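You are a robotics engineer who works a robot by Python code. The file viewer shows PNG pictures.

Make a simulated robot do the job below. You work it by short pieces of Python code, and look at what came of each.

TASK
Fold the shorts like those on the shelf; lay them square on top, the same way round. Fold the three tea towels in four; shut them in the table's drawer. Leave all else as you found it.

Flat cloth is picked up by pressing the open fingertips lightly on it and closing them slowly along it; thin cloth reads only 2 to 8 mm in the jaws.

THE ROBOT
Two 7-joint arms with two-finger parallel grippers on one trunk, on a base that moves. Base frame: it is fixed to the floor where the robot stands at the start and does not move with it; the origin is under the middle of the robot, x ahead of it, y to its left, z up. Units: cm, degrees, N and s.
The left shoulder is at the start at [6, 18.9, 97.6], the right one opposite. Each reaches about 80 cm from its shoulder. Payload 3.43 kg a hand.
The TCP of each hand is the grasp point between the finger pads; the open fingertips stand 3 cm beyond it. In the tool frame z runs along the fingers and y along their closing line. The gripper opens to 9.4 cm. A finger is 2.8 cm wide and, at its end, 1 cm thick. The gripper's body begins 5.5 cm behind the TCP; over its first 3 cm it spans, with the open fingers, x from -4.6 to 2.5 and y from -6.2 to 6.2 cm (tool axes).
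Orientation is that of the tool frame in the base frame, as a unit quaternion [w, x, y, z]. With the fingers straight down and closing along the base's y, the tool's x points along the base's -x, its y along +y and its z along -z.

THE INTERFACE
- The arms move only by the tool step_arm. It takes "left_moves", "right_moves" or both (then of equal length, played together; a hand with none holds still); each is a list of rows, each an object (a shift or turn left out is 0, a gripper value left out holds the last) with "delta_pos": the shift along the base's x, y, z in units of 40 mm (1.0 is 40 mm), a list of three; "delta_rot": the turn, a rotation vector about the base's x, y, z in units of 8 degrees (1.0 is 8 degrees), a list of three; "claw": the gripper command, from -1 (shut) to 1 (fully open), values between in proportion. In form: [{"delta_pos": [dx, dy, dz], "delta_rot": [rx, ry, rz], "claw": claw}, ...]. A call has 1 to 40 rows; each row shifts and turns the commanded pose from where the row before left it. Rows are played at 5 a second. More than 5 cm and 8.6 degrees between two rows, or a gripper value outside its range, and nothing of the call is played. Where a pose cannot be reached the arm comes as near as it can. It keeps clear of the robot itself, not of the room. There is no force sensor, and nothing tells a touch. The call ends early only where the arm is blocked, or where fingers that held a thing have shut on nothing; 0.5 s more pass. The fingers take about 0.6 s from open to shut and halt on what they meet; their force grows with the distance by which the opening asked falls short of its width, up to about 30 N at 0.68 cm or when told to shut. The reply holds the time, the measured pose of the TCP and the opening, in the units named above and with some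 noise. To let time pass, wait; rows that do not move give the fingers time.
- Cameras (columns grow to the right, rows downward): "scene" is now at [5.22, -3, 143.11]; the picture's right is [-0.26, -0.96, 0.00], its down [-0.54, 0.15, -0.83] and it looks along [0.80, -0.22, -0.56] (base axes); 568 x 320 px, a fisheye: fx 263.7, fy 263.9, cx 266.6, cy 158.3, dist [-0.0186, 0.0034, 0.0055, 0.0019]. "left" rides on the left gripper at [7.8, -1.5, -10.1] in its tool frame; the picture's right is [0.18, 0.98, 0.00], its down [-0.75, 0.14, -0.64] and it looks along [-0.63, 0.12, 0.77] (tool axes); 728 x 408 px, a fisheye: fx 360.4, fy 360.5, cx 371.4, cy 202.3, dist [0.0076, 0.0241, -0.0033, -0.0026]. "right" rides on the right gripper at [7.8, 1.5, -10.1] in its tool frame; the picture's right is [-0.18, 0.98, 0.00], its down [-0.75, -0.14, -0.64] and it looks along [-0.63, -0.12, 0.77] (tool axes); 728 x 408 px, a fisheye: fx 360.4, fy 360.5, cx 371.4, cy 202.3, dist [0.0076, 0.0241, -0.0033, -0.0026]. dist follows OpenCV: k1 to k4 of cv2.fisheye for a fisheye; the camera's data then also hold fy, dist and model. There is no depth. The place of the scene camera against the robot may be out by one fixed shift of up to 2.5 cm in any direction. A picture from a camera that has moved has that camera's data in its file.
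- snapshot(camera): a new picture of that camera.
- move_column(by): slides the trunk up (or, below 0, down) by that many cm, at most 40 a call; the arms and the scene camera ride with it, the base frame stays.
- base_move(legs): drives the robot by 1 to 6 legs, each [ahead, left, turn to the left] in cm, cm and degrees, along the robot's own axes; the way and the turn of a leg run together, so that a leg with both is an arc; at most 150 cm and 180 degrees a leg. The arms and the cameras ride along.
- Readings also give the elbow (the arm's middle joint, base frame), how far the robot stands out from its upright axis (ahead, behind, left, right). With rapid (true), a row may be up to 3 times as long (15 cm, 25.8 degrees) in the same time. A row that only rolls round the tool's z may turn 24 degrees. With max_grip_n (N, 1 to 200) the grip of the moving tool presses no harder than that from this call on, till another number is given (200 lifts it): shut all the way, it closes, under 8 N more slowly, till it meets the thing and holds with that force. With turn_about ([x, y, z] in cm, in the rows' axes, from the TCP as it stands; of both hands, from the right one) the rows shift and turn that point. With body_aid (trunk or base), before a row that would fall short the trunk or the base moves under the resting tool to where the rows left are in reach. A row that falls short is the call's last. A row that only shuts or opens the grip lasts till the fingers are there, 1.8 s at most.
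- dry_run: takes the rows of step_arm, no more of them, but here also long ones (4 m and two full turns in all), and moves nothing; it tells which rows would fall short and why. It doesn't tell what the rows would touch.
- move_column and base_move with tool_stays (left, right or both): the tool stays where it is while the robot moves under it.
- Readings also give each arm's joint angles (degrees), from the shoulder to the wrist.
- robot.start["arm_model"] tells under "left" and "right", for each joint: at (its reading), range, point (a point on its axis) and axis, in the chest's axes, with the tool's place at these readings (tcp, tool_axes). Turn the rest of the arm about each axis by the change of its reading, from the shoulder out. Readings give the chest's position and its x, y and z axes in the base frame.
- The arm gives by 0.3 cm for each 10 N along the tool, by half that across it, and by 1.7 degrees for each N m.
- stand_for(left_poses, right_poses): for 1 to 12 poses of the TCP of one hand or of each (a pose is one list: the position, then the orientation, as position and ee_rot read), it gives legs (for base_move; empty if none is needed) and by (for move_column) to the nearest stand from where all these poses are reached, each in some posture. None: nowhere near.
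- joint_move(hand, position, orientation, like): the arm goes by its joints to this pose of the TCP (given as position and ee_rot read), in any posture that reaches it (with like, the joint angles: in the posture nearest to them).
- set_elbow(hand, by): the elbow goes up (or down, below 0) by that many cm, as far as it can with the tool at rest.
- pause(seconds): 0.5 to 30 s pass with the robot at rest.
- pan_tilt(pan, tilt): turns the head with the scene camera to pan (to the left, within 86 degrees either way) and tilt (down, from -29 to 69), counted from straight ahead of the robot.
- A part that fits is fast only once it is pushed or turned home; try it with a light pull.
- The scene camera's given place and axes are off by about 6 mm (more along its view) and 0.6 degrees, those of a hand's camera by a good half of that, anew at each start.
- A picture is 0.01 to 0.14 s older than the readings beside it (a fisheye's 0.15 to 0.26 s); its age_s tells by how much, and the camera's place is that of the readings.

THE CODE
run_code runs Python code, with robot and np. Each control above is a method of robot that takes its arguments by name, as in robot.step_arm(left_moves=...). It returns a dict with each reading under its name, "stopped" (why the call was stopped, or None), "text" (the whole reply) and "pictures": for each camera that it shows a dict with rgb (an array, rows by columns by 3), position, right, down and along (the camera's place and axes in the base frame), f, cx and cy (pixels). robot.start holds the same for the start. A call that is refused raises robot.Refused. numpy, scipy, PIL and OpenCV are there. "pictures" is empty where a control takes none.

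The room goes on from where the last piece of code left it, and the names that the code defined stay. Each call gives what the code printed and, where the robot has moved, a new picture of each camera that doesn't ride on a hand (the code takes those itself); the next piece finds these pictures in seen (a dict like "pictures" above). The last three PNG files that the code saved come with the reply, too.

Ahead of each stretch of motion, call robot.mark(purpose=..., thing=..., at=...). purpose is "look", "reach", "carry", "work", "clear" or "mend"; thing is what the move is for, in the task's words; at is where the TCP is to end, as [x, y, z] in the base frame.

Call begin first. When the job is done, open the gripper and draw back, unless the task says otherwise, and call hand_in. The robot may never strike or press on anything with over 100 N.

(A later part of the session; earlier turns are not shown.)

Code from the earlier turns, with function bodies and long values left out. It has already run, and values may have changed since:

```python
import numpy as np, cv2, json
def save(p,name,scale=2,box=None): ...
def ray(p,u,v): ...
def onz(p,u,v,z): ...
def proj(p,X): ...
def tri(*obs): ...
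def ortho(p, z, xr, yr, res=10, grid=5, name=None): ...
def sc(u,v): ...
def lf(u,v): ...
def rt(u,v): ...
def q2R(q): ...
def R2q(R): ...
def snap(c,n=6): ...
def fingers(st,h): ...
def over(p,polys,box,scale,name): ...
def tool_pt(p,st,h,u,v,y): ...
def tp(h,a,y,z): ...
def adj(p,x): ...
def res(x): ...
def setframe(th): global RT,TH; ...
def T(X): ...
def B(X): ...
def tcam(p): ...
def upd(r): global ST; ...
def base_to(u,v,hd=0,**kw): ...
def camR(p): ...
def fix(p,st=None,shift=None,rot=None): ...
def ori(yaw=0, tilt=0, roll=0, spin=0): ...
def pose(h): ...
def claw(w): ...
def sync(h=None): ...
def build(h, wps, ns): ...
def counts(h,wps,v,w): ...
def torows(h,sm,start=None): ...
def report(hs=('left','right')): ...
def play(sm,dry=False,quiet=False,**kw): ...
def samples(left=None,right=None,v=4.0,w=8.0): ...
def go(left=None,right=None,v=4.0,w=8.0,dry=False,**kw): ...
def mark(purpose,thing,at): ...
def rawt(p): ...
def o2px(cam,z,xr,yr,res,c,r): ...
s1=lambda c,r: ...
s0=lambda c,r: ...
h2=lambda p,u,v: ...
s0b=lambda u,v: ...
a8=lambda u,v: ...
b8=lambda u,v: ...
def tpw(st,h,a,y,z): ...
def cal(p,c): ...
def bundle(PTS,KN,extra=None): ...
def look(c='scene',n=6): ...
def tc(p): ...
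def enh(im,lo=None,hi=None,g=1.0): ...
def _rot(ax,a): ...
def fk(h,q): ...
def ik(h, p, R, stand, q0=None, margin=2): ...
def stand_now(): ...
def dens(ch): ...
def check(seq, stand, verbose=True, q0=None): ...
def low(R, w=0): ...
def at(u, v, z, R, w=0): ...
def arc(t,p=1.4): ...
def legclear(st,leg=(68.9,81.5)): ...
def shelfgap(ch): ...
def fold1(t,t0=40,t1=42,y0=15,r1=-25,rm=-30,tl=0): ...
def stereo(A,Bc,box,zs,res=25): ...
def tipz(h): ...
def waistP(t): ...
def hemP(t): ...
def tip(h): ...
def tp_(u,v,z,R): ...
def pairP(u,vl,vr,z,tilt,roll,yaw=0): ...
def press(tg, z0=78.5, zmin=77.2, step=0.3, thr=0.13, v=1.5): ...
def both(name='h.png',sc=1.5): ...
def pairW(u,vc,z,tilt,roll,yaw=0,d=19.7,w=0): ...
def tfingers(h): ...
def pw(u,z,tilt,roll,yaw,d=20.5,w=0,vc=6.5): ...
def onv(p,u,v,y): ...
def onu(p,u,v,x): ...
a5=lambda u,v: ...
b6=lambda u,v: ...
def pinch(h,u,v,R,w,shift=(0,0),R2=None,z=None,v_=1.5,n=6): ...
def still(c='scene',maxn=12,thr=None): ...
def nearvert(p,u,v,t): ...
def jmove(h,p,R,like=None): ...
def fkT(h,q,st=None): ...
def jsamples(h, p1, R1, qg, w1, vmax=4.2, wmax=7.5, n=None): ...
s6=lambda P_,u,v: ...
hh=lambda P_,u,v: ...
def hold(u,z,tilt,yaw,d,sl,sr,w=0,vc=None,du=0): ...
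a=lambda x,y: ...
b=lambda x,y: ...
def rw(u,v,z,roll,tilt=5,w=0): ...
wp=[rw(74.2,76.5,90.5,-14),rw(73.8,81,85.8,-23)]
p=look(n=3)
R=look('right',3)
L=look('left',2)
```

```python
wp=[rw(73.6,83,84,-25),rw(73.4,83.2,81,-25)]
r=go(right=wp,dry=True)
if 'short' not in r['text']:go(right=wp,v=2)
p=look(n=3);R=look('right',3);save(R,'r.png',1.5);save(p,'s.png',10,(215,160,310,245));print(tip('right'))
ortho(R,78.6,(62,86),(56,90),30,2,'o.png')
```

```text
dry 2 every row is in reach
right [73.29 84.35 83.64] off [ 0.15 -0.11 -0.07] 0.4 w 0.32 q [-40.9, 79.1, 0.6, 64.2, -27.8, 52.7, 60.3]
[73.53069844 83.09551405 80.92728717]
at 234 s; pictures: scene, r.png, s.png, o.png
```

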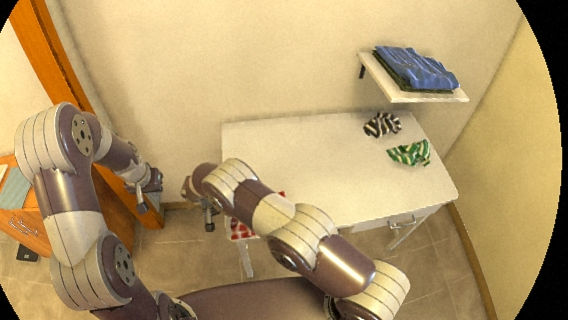

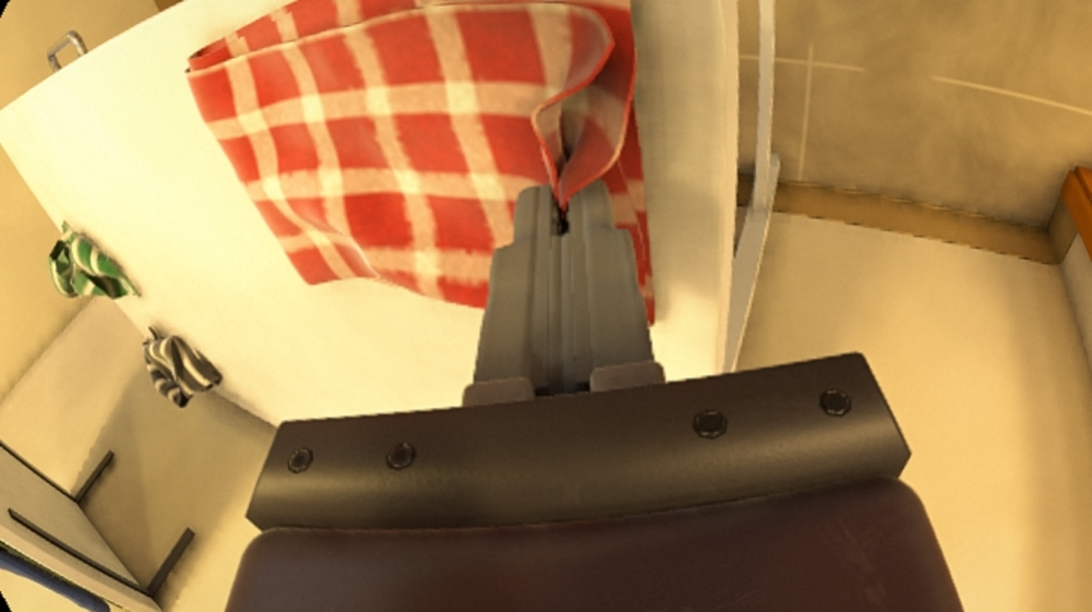

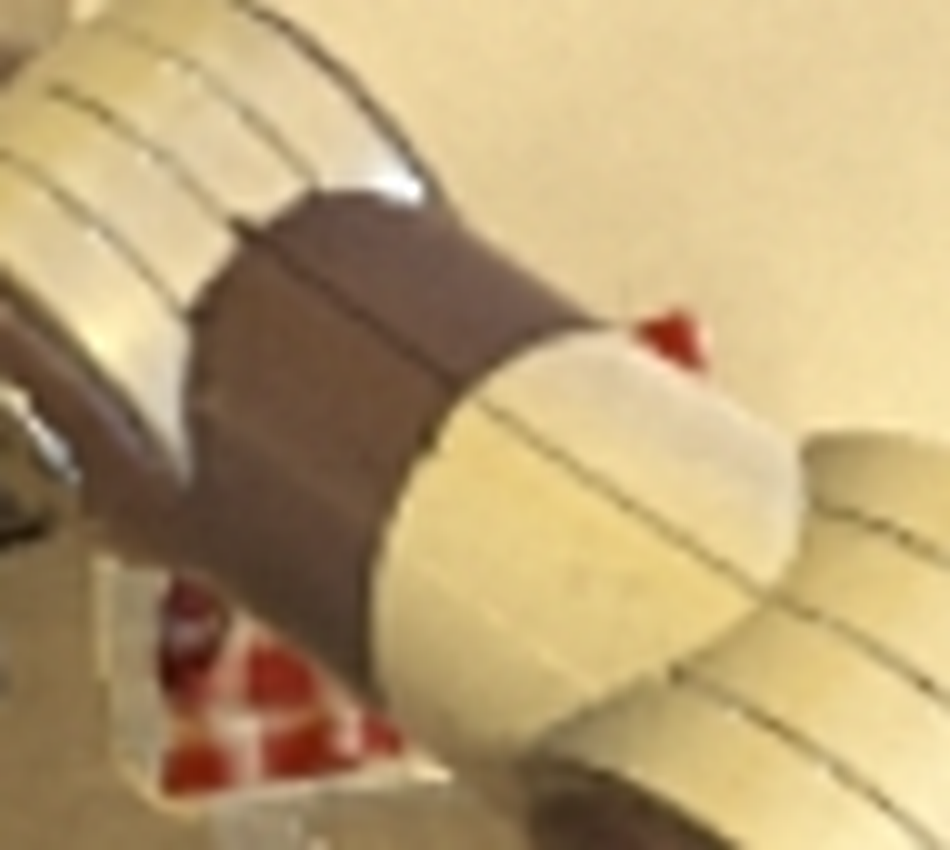

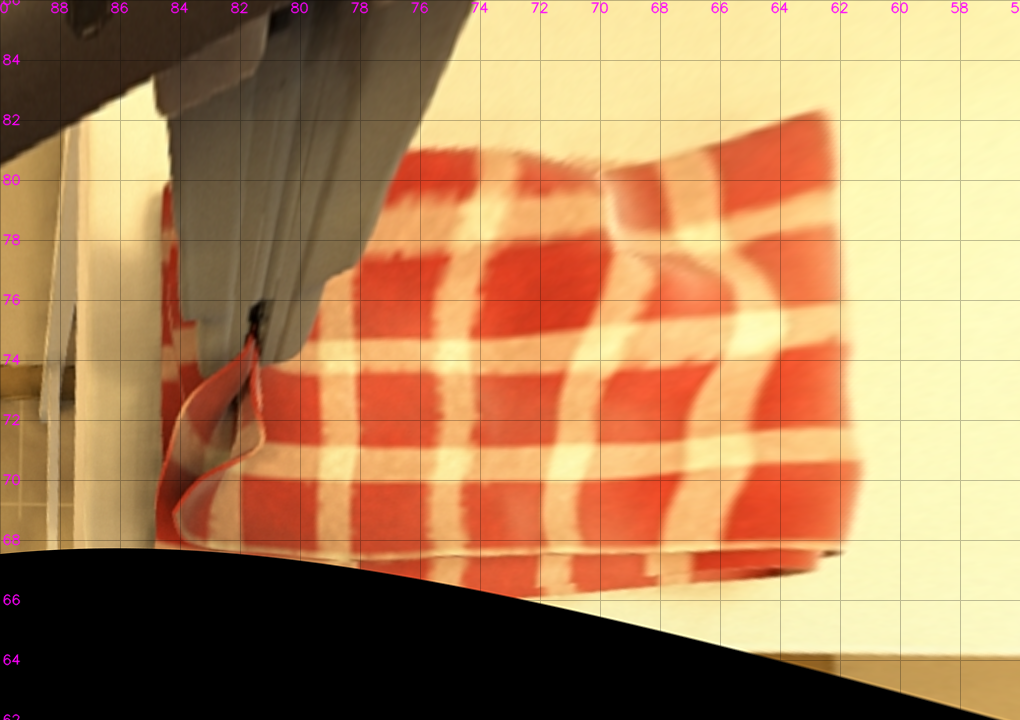

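```python
mark('clear','red tea towel',(72,80,92))
wp=[rw(73.4,83.4,80.3,-25)+(2,),rw(73.4,84.2,81,-24,w=3.5)+(None,4),rw(73.4,85.8,86,-20,w=4)+(2.5,),rw(70,70,97,0,tilt=12,w=4)]
r=go(right=wp,dry=True)
if 'short' not in r['text']:go(right=wp,v=4)
p=look();R=look('right',3);save(R,'r.png',1.5);save(p,'s.png',10,(215,160,310,245));print(tip('right'))
ortho(R,78.2,(60,86),(56,90),30,2,'o.png')
```

```text
dry 14 every row is in reach
right [69.37 69.92 99.89] off [-0.01 -0.08 -0.04] 0.2 w 4.09 q [-17.7, 28.4, 10.2, 120.0, -20.2, 10.6, 37.4]
[69.98292778 69.92205125 96.95410698]
at 238 s; pictures: scene, r.png, s.png, o.png
```

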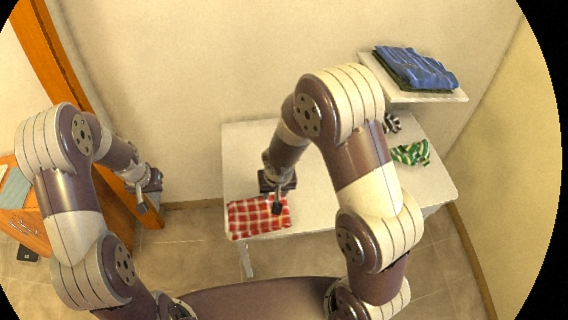

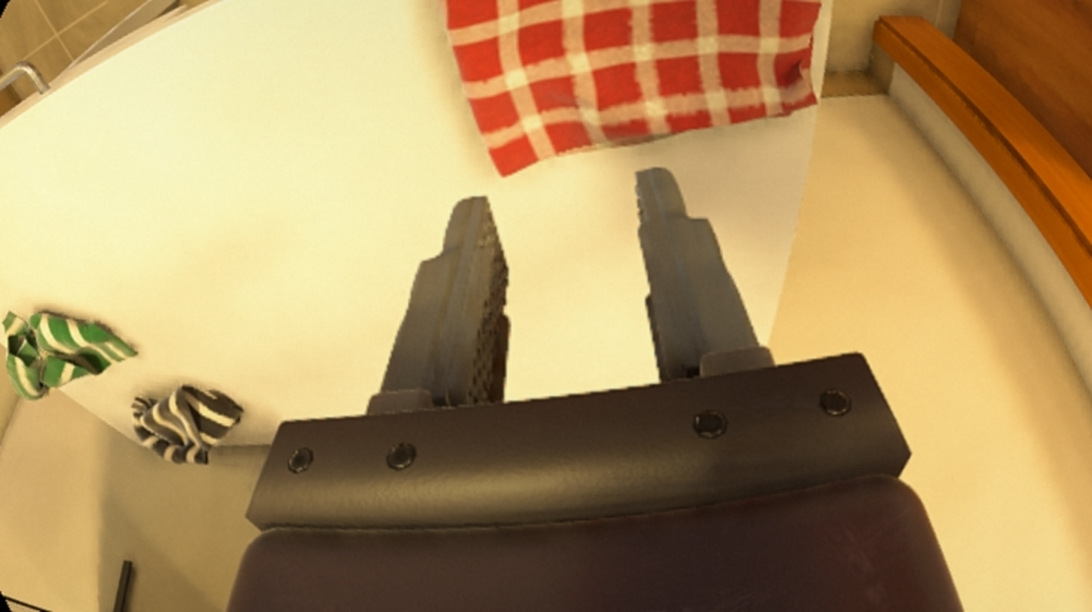

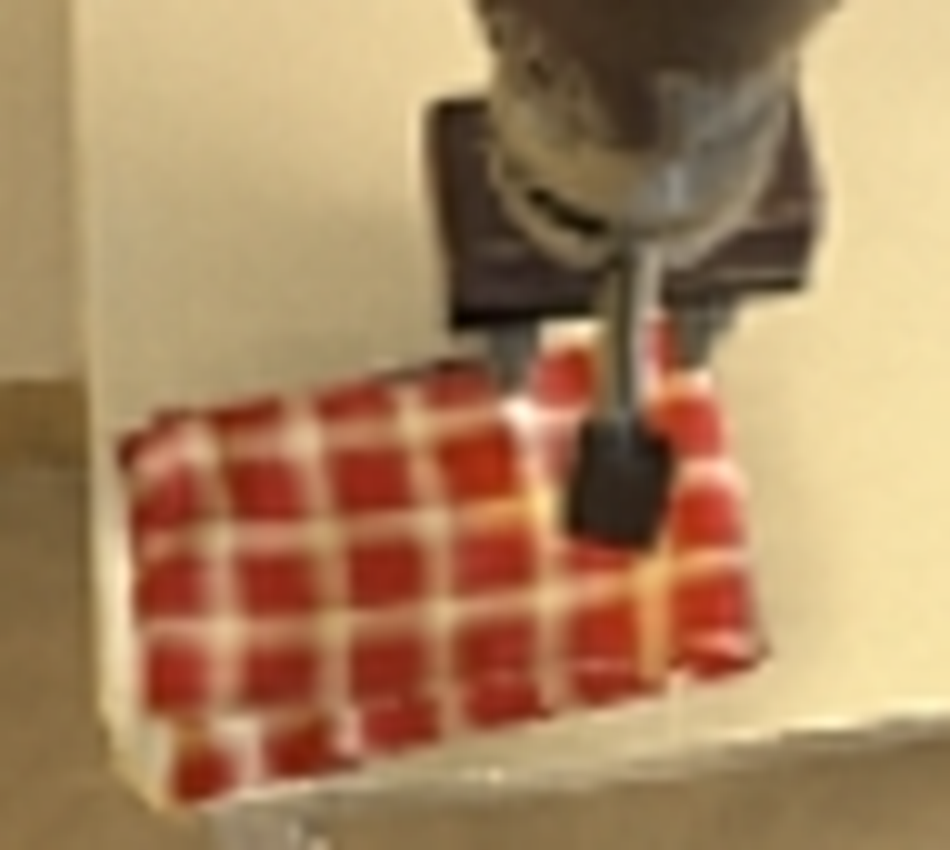

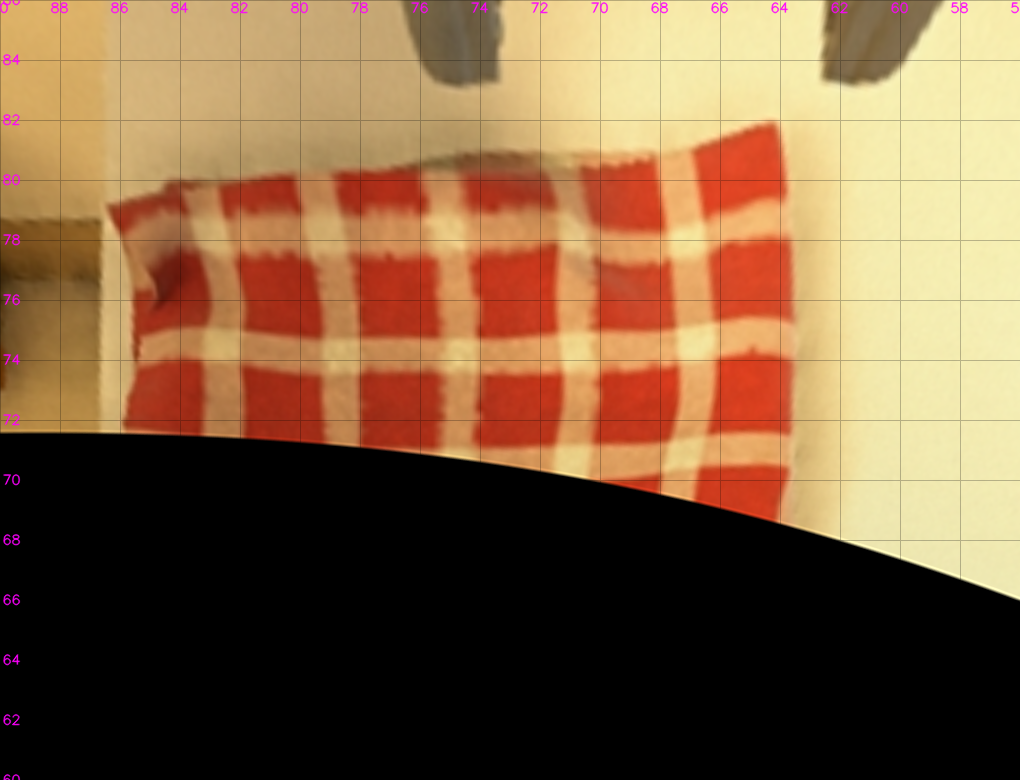

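```python
mark('reach','green tea towel',(80,8,95))
print(stand_now())
base_to(30,19);sync()
print(tip('left'),tip('right'))
p=look();R=look('right',3);save(R,'r.png',1.5);save(p,'s.png',2)
ortho(p,78.2,(75,122),(-18,30),22,5,'o.png')
```

```text
(np.float64(27.420835970214817), np.float64(78.52838820894374), np.float64(0.23294077171204225), np.float64(119.68))
base [30.  19.4  0. ] 0.1 None
[ 73.36835041  45.75623806 100.03488615] [72.71668251 11.03183912 96.98410698]
at 242 s; pictures: scene, r.png, s.png, o.png
```

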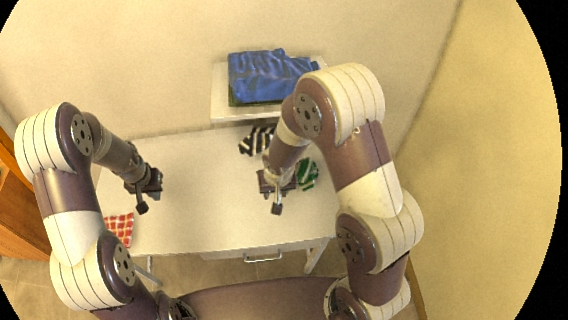

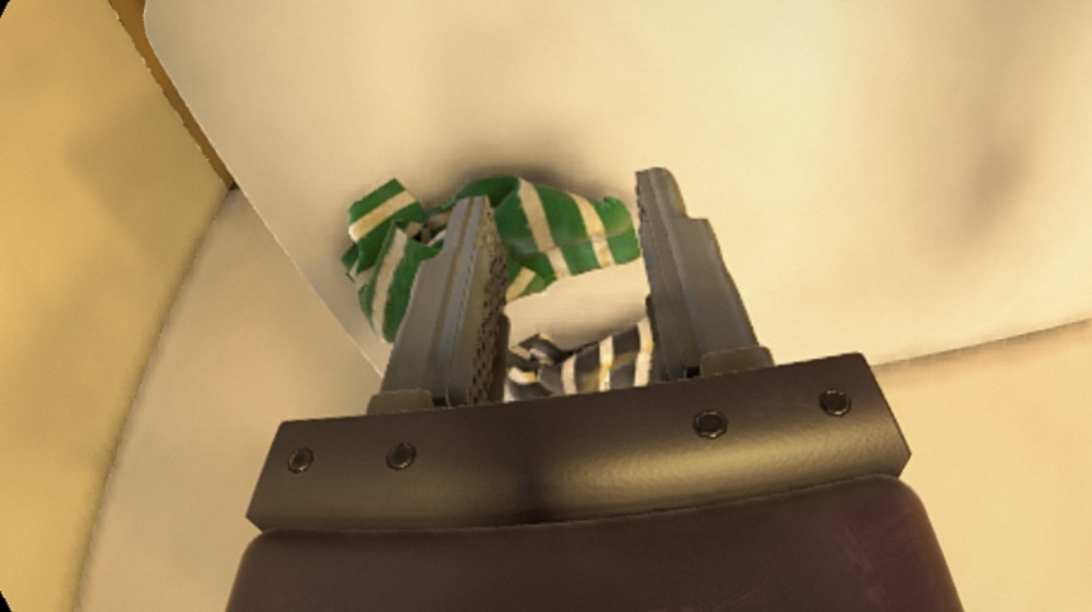

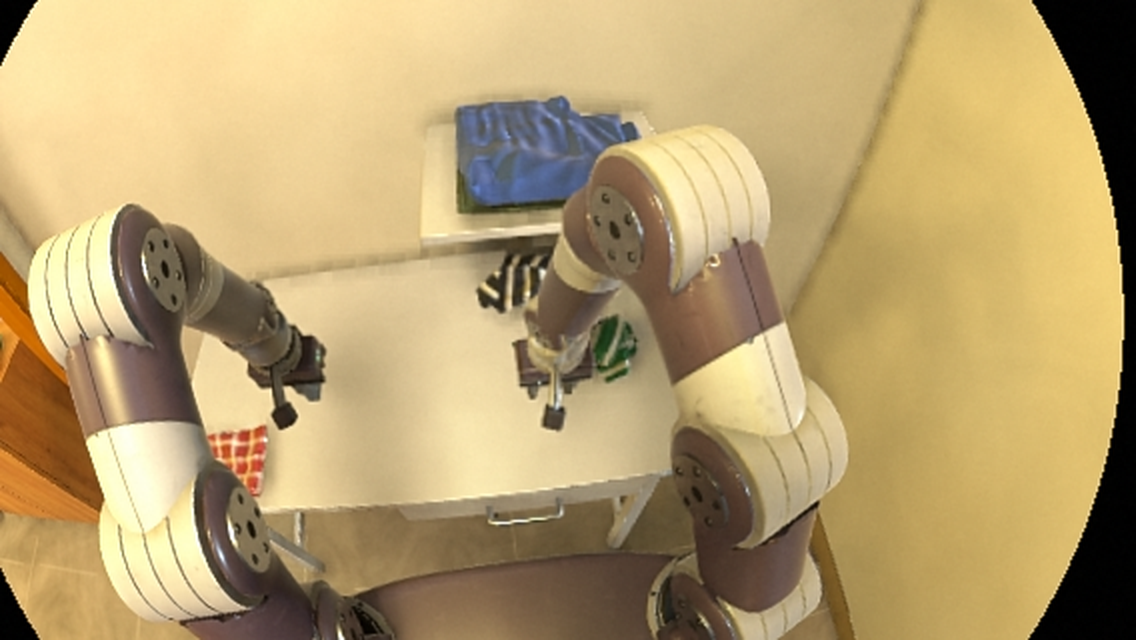

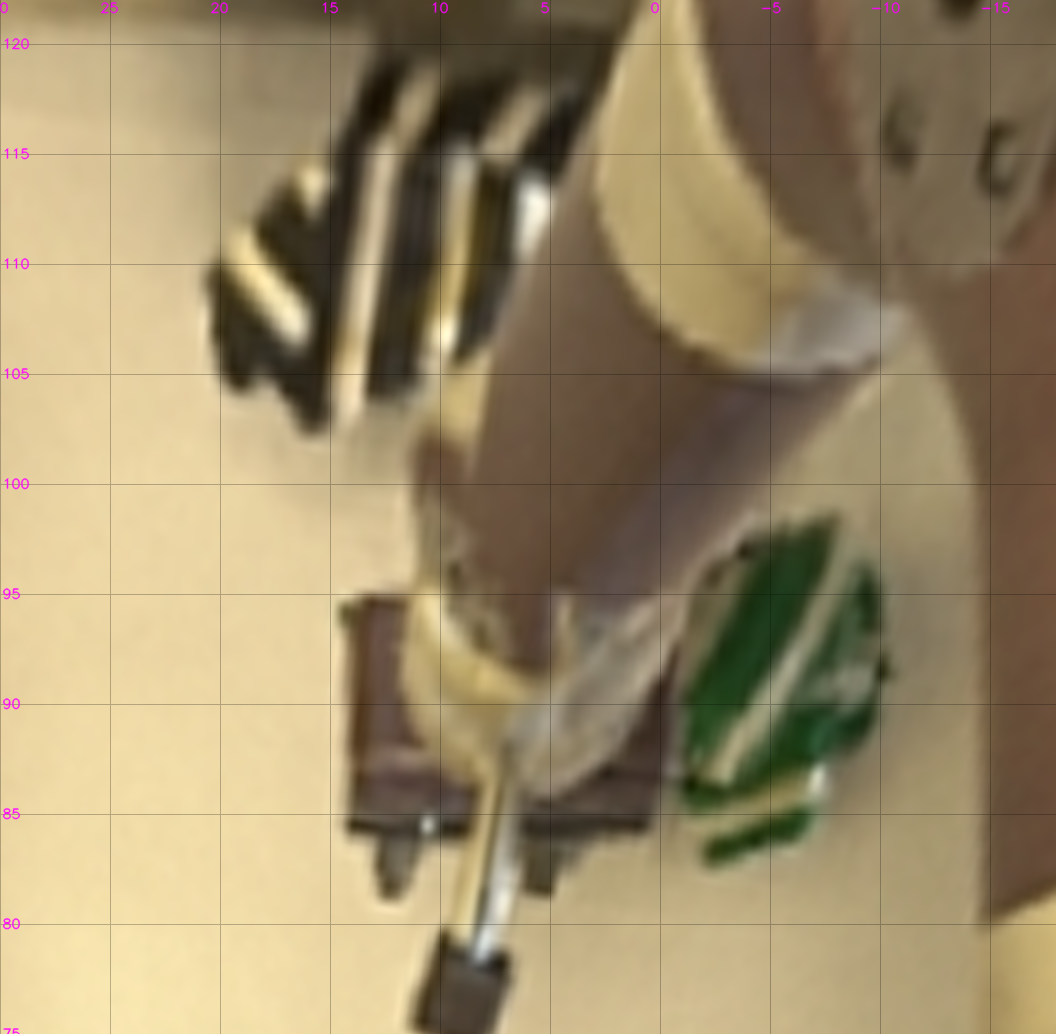

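```python
Rg=ori(0,22)
wp=[(tp_(90,10,89,Rg),Rg,8)]
q,e,ch=ik('right',wp[0][0],Rg,stand_now());print(q.round(),e,shelfgap(ch),ch.round())
r=go(right=wp,dry=True)
R0g=R
if 'short' not in r['text']:go(right=wp)
R=look('right');save(R,'r.png',2);ortho(R,78.2,(76,104),(-14,22),30,2,'o.png')
```

```text
[-11.  58.   6.  86. -25.  10.  36.] 0.012203683867394878 7.781740500017173 [[ 36.   1. 120.]
 [ 49.   3. 128.]
 [ 65.   7. 132.]
 [ 72.   8. 127.]
 [ 81.  10. 111.]
 [ 84.  10. 104.]
 [ 89.  10.  92.]
 [ 90.  10.  89.]]
dry 5 every row is in reach
right [88.91  9.87 91.69] off [ 0.03 -0.13 -0.09] 0.3 w 8.01 q [-11.3, 56.8, 6.9, 85.4, -24.3, 10.5, 34.7]
at 243 s; pictures: scene, r.png, o.png
```

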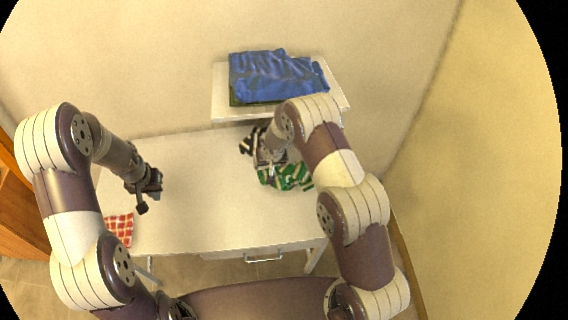

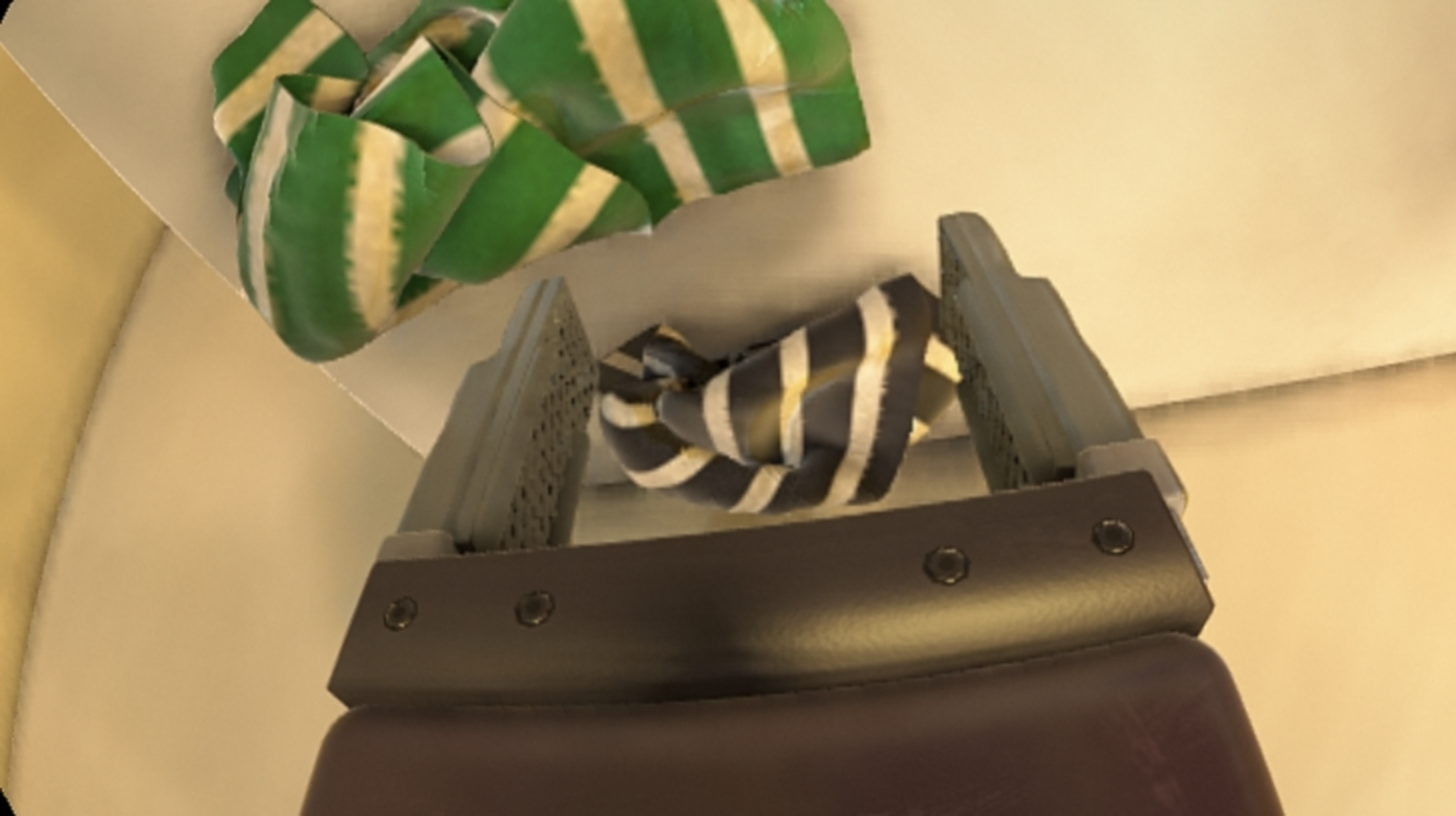

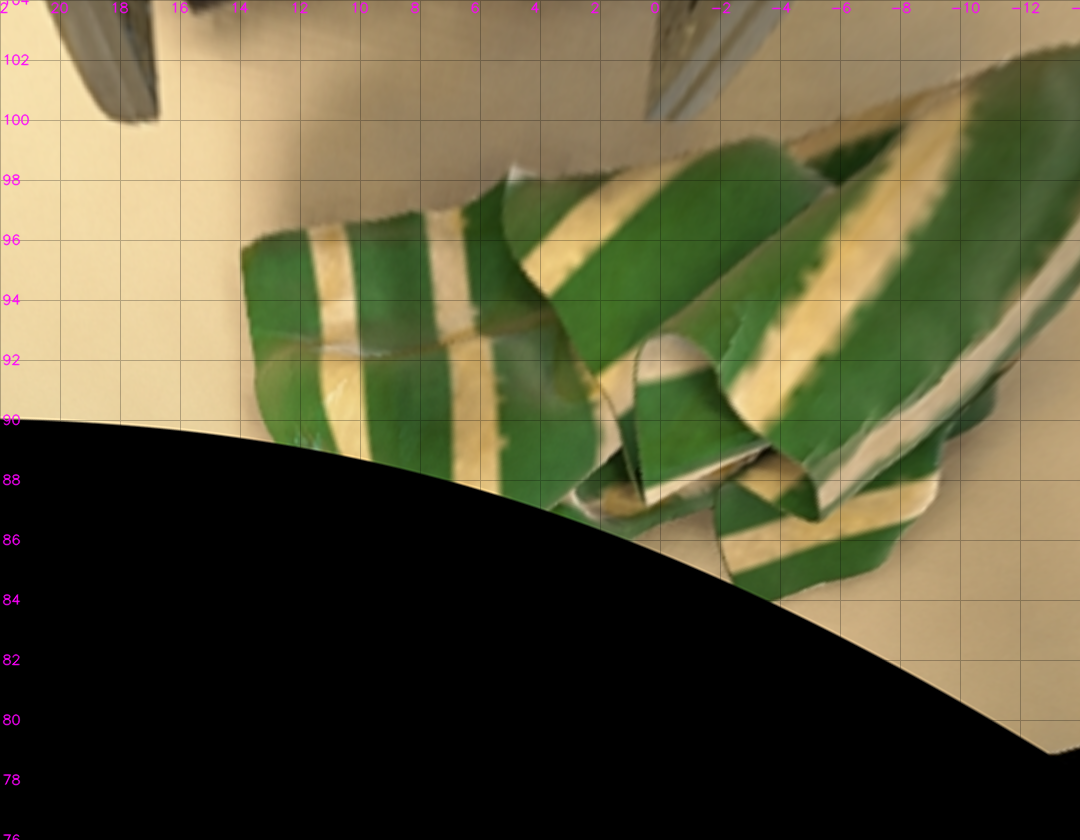

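```python
save(R,'r.png',4,(90,0,460,190));save(R0g,'r2.png',6,(220,105,440,240))
p=look();save(p,'s.png',14,(245,150,325,200))
```

```text
at 243 s; pictures: r.png, r2.png, s.png
```

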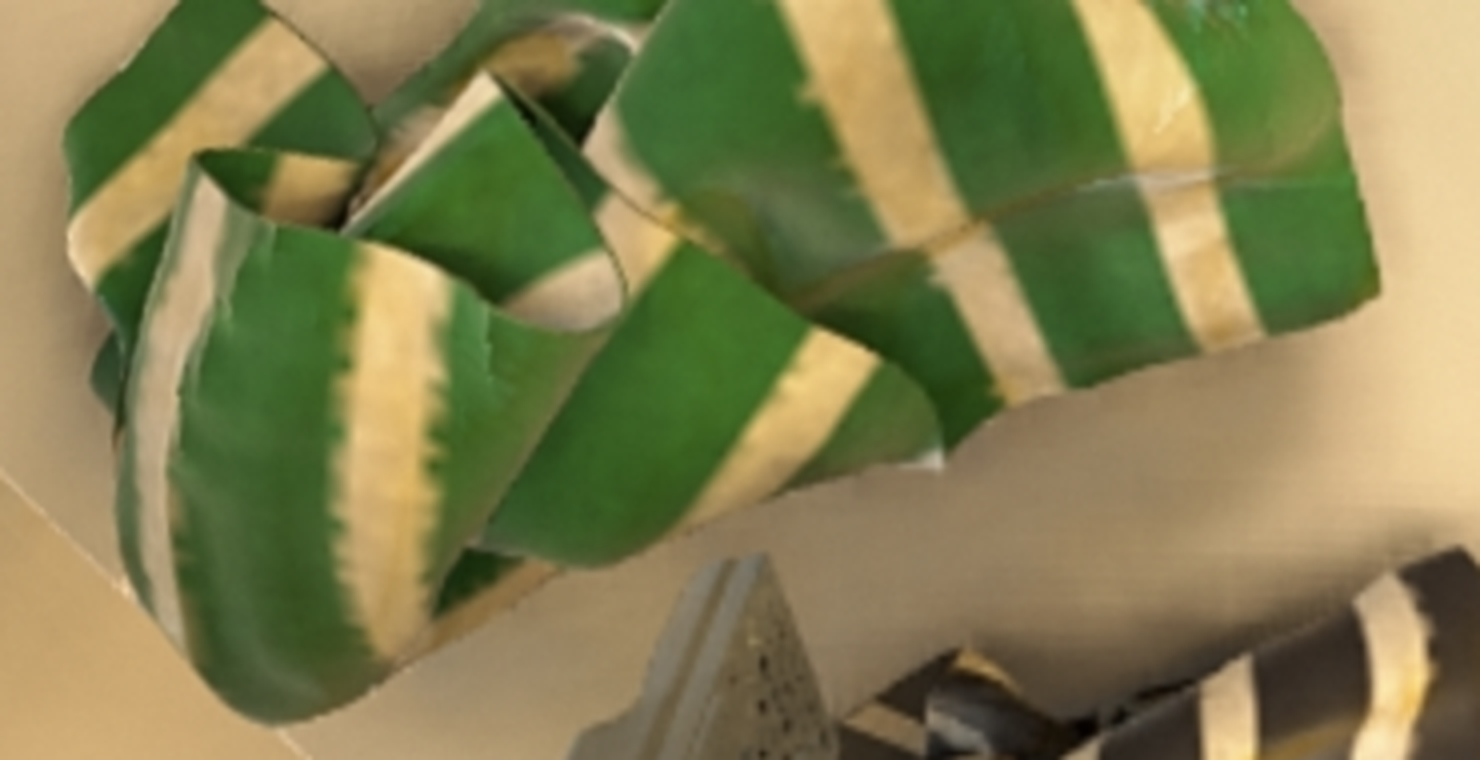

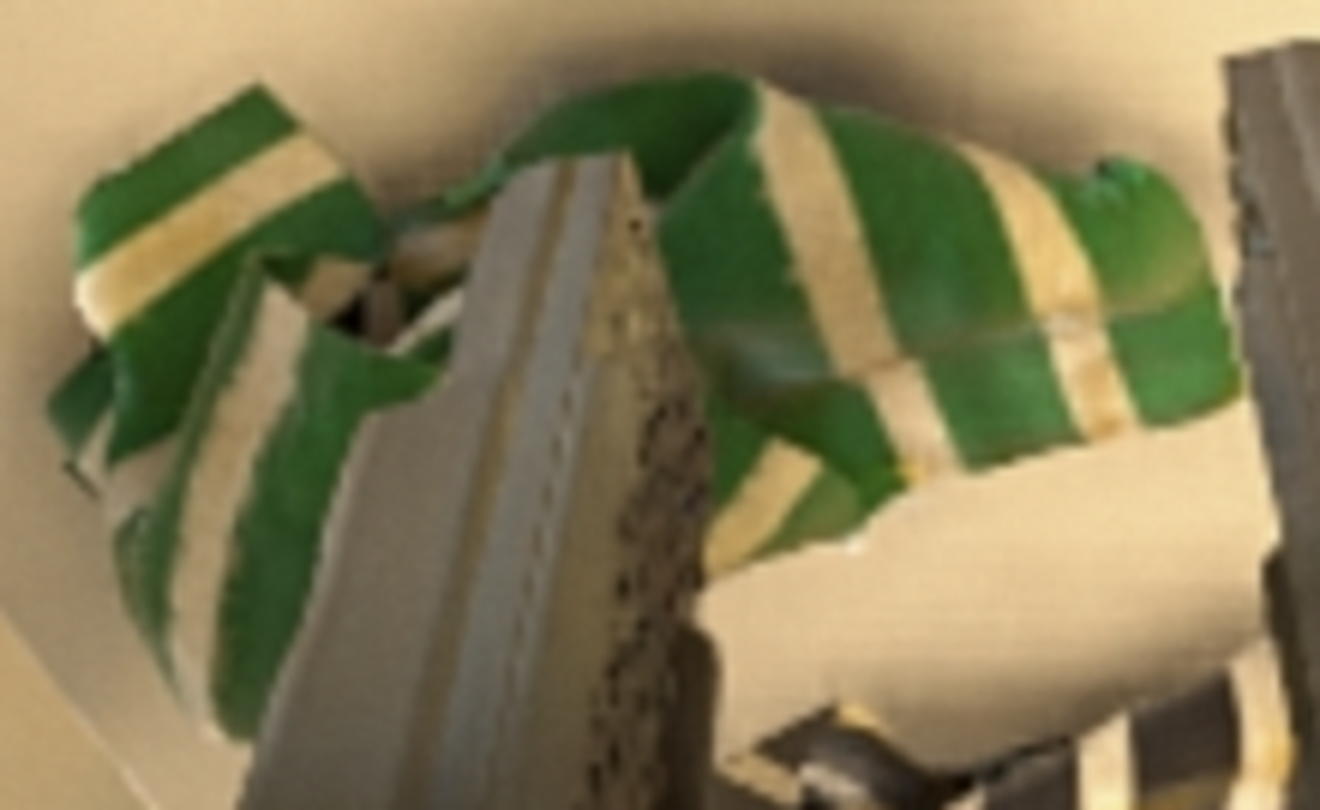

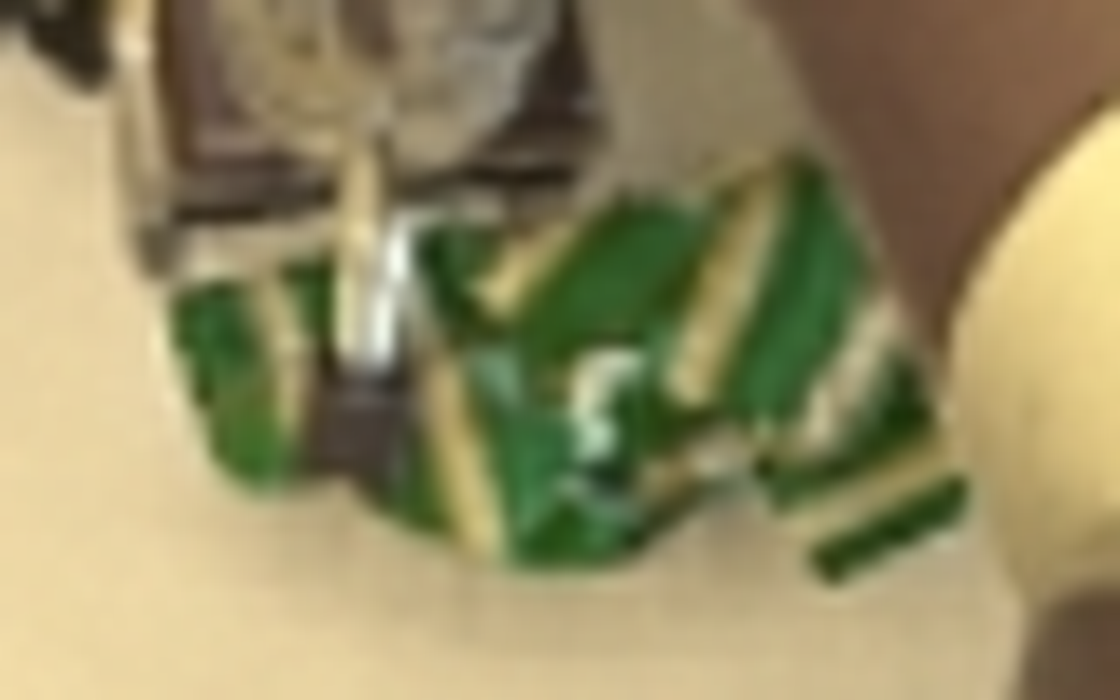

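```python
A0=(R0g,220+260/6-.4,105+85/6-.4);As=(p,245+830/14-.46,150+585/14-.46)
print(tri(A0,As))
for z in (77.6,78.5,79.5,80.5):print(z,onz(*A0,z).round(1),onz(*As,z).round(1))
a=lambda x,y:(R0g,220+x/6-.4,105+y/6-.4);b=lambda x,y:(R,90+x/4-.375,y/4-.375)
print('stripe r',tri(a(345,178),b(328,68)),tri(a(303,130),b(270,17)))
print('left bend',tri(a(78,205),b(64,135)),tri(a(108,338),b(92,290)))
print('peak',tri(a(262,257),b(196,152)))
print('D',tri(a(1140,425),b(1265,335)), 'C',tri(a(860,545),b(942,468)))
for yaw,spin in((-28,-90),(-28,90),(-15,-90)):
    Rt=ori(yaw,12,spin=spin);q,e,ch=ik('right',at(84.5,-3,78.2,Rt,4),Rt,stand_now());print(q.round(),round(e,2),shelfgap(ch))
```

```text
(array([83.03, -2.55, 77.68]), [0.29, 0.29])
77.6 [83.4 -2.5 77.6] [82.8 -2.7 77.6]
78.5 [82.8 -2.1 78.5] [82.2 -2.4 78.5]
79.5 [82.1 -1.6 79.5] [81.7 -2.2 79.5]
80.5 [81.4 -1.1 80.5] [81.1 -2.  80.5]
stripe r (array([86.18, -2.07, 77.58]), [0.31, 0.31]) (array([84.9 , -2.47, 77.57]), [0.33, 0.33])
left bend (array([85.04, -7.09, 78.15]), [0.25, 0.25]) (array([87.  , -6.9 , 80.07]), [0.37, 0.37])
peak (array([85.25, -2.82, 80.64]), [0.34, 0.34])
D (array([102.39,  12.05,  71.71]), [0.07, 0.07]) C (array([96.43,  5.78, 79.78]), [0.38, 0.38])
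[  2.  72.   1.  87. -29.  11. -36.] 0.0 12.049367138174915
[  2.  58.  31.  66. -21.  15. 136.] 0.0 12.337883251138052
[  3.  74.  -4.  91. -18.   8. -60.] 0.01 12.341057959838954
at 243 s; pictures: none, as the robot has not moved
```

```python
K=np.array([83.6,-2.5]);dg=np.array([.88,-.47])
Rg=ori(-28,5,spin=-90)
c=K-1.6*dg
P1=at(c[0],c[1],82.5,Rg,3.8)
for g in ([2,72,1,87,-29,11,-36],[10,65,10,87,10,10,-70]):
    q,e,ch=ik('right',P1,Rg,stand_now(),g);print(q.round(),round(e,2))
mark('reach','green tea towel corner',(K[0],K[1],81))
wp=[(tp_(83,1,88,ori(-20,10,spin=-70)),ori(-20,10,spin=-70),5),(P1,Rg,3.8)]
r=go(right=wp+[(at(K[0],K[1],78.2,Rg,3.8),Rg,3.8)],dry=True)
if 'short' not in r['text']:go(right=wp)
R=look('right');save(R,'r.png',2);ortho(R,77.8,(76,94),(-12,6),50,1,'o.png')
```

```text
[  2.  68.  -4.  93.  -7.  19. -57.] 0.01
[  2.  63.   6.  88.  -7.  19. -58.] 0.0
dry 11 every row is in reach
right [81.97 -1.73 85.67] off [ 0.01 -0.11 -0.07] 0.2 w 3.81 q [2.3, 64.2, 2.7, 89.7, -6.6, 19.1, -57.8]
at 246 s; pictures: scene, r.png, o.png
```

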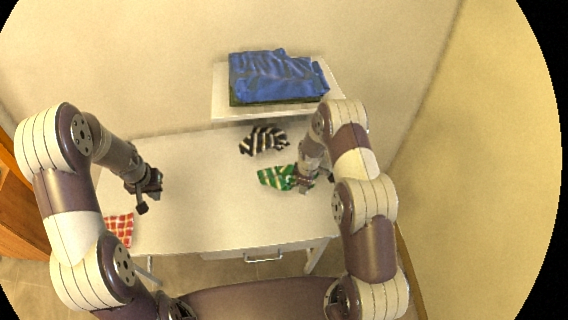

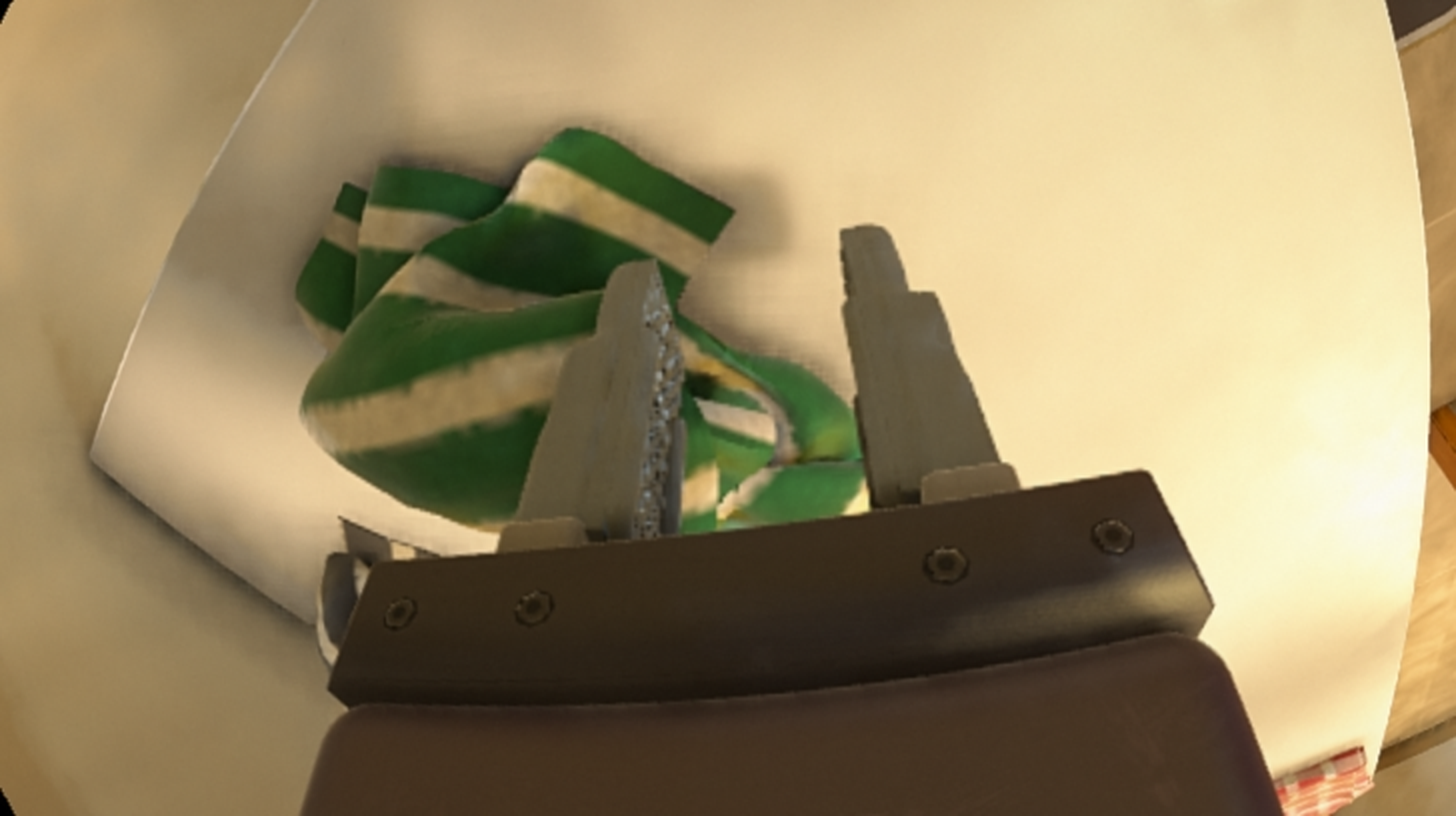

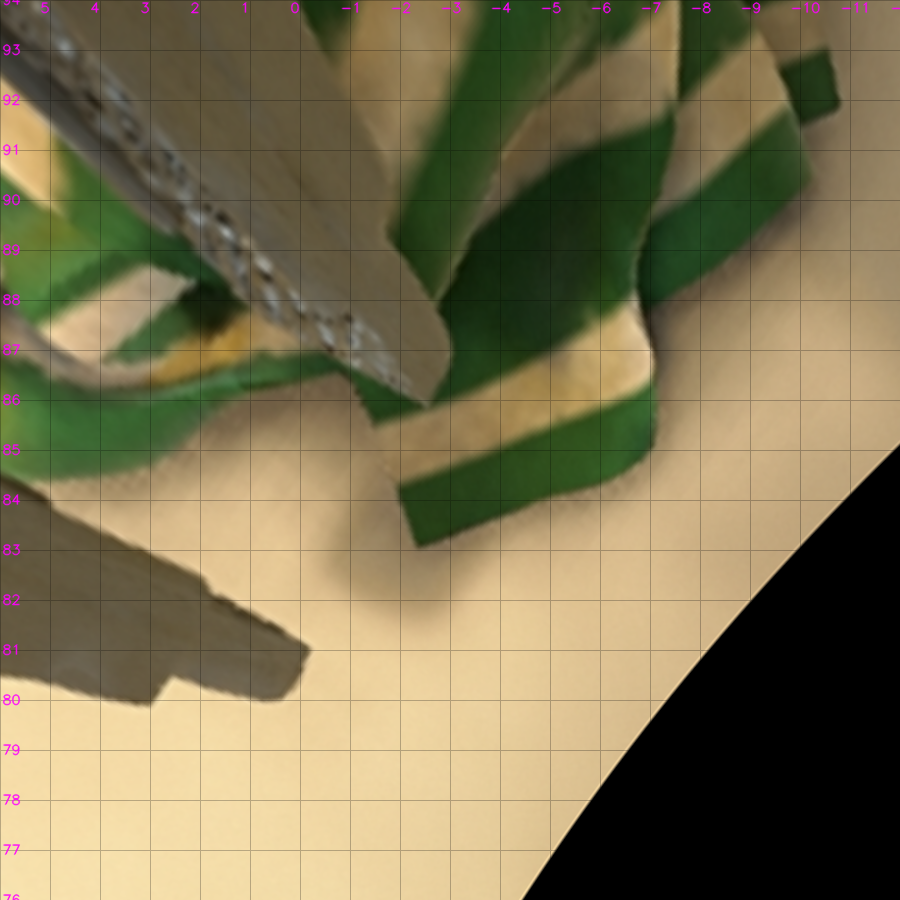

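```python
K=np.array([83.0,-2.45])
c0=K-1.0*dg;c1=K+.8*dg
wp=[(at(*c0,79.0,Rg,3.8),Rg,3.8,2),(at(*c1,78.8,Rg,3.8),Rg,3.8,1)]
go(right=wp)
z=press({'right':(c1[0],c1[1],Rg,3.8)},z0=78.2,zmin=77.6,step=.2)
R=look('right');save(R,'r.png',3,(170,30,570,280))
```

```text
right [83.41 -2.89 81.93] off [-0.06 -0.19 -0.11] 0.3 w 3.81 q [3.7, 71.9, 2.1, 81.5, -6.0, 20.1, -59.8]
right 78.2 78.32 [-0.01 -0.2   0.11] | 
right 78.0 78.31 [-0.01 -0.2   0.3 ] |
at 248 s; pictures: scene, r.png
```

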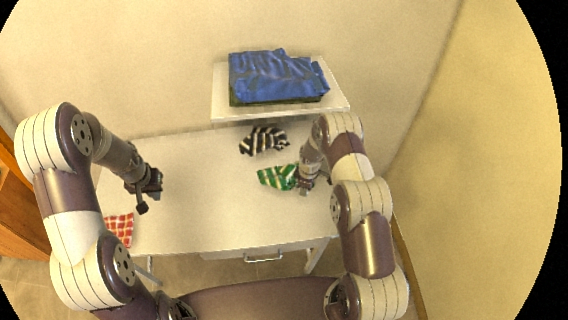

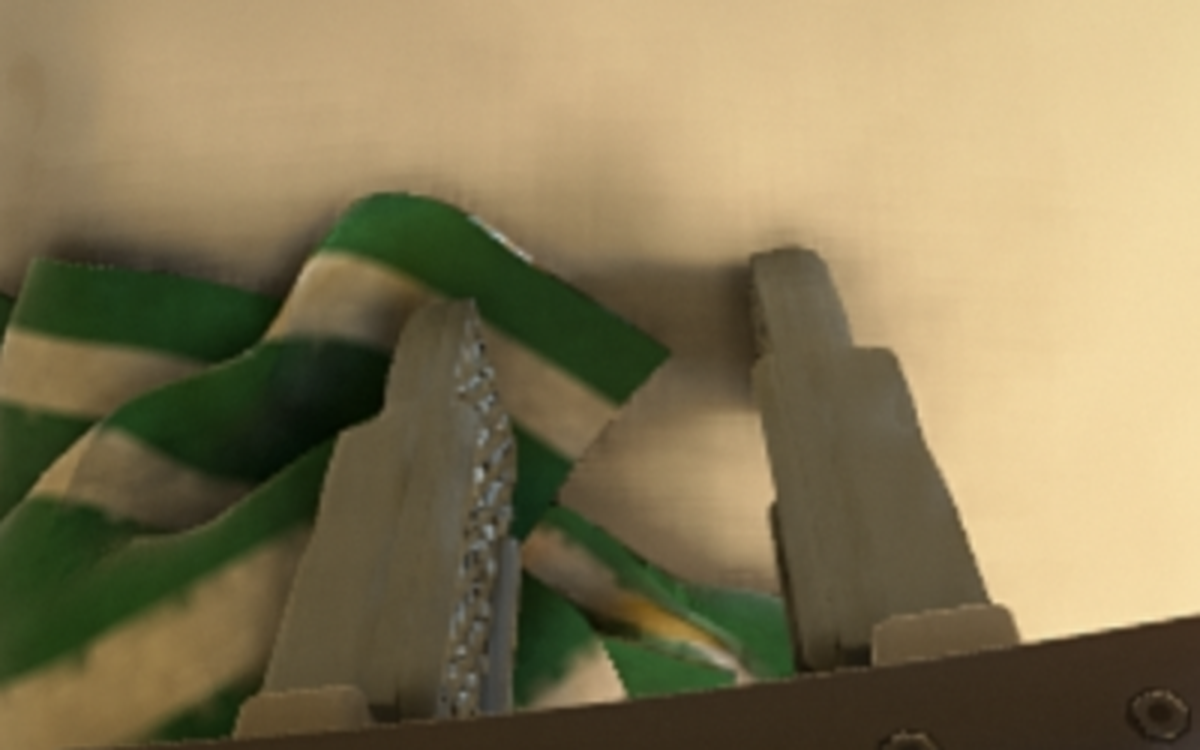

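```python
go(right=pinch('right',c1[0],c1[1],Rg,3.8,shift=tuple(1.5*dg),z=78.08,n=7)[1:])
R=look('right');save(R,'r.png',3,(170,30,570,280));report(['right'])
```

```text
right [84.82 -3.53 81.49] off [ 0.03 -0.12  0.32] 0.3 w 0.0 q [4.5, 75.1, 0.7, 76.7, -4.7, 22.9, -61.7]
right [84.82 -3.53 81.49] off [ 0.03 -0.12  0.32] 0.3 w 0.0 q [4.5, 75.1, 0.7, 76.7, -4.7, 22.9, -61.7]
at 250 s; pictures: scene, r.png
```

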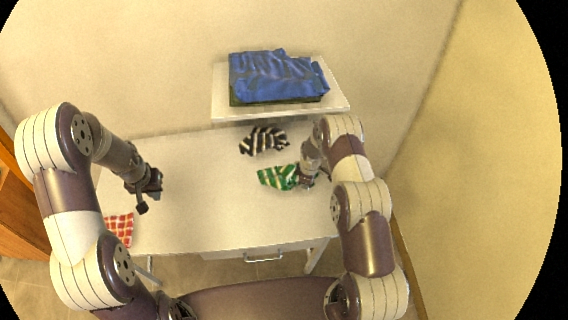

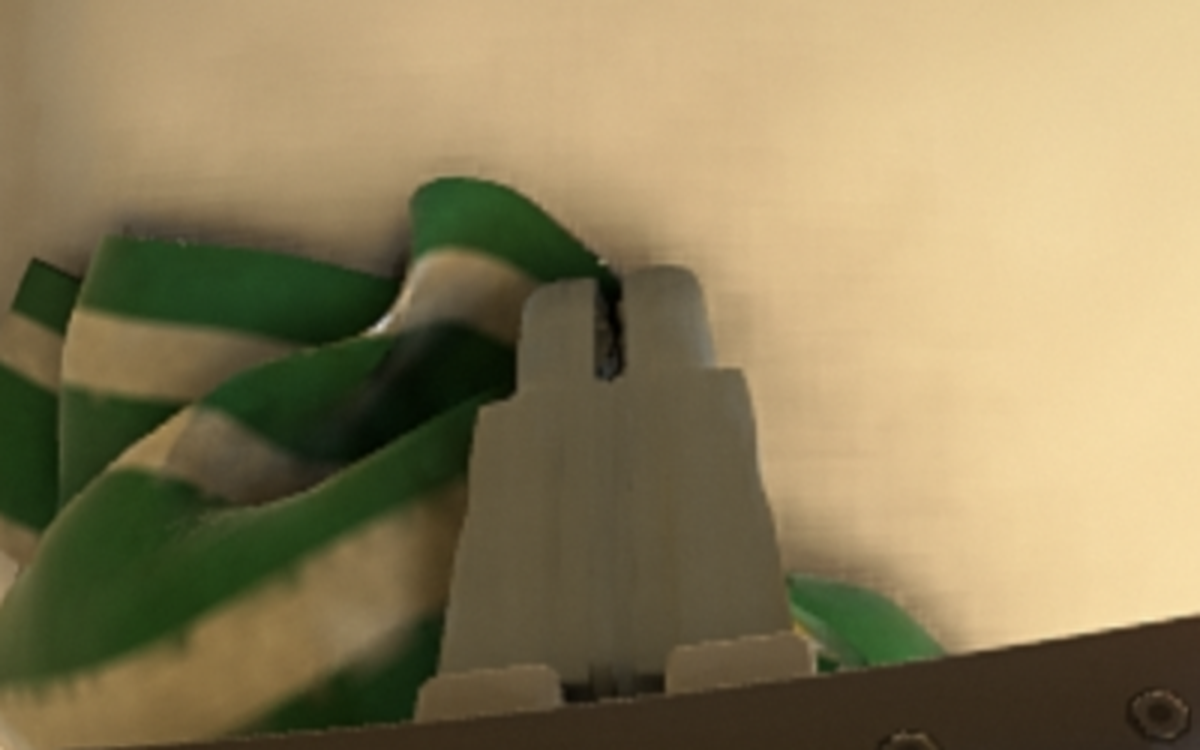

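```python
c2=c1+.5*dg
go(right=[(at(*c2,81,Rg),Rg,0)],v=1.5)
R=look('right');save(R,'r.png',3,(170,30,570,280));report(['right'])
```

```text
right [83.87 -3.04 83.97] off [-0.05 -0.11 -0.11] 0.3 w 0.0 q [3.9, 69.1, 1.9, 82.6, -5.1, 21.8, -60.8]
right [83.87 -3.04 83.97] off [-0.05 -0.11 -0.11] 0.3 w 0.0 q [3.9, 69.1, 1.9, 82.6, -5.1, 21.8, -60.8]
at 251 s; pictures: scene, r.png
```

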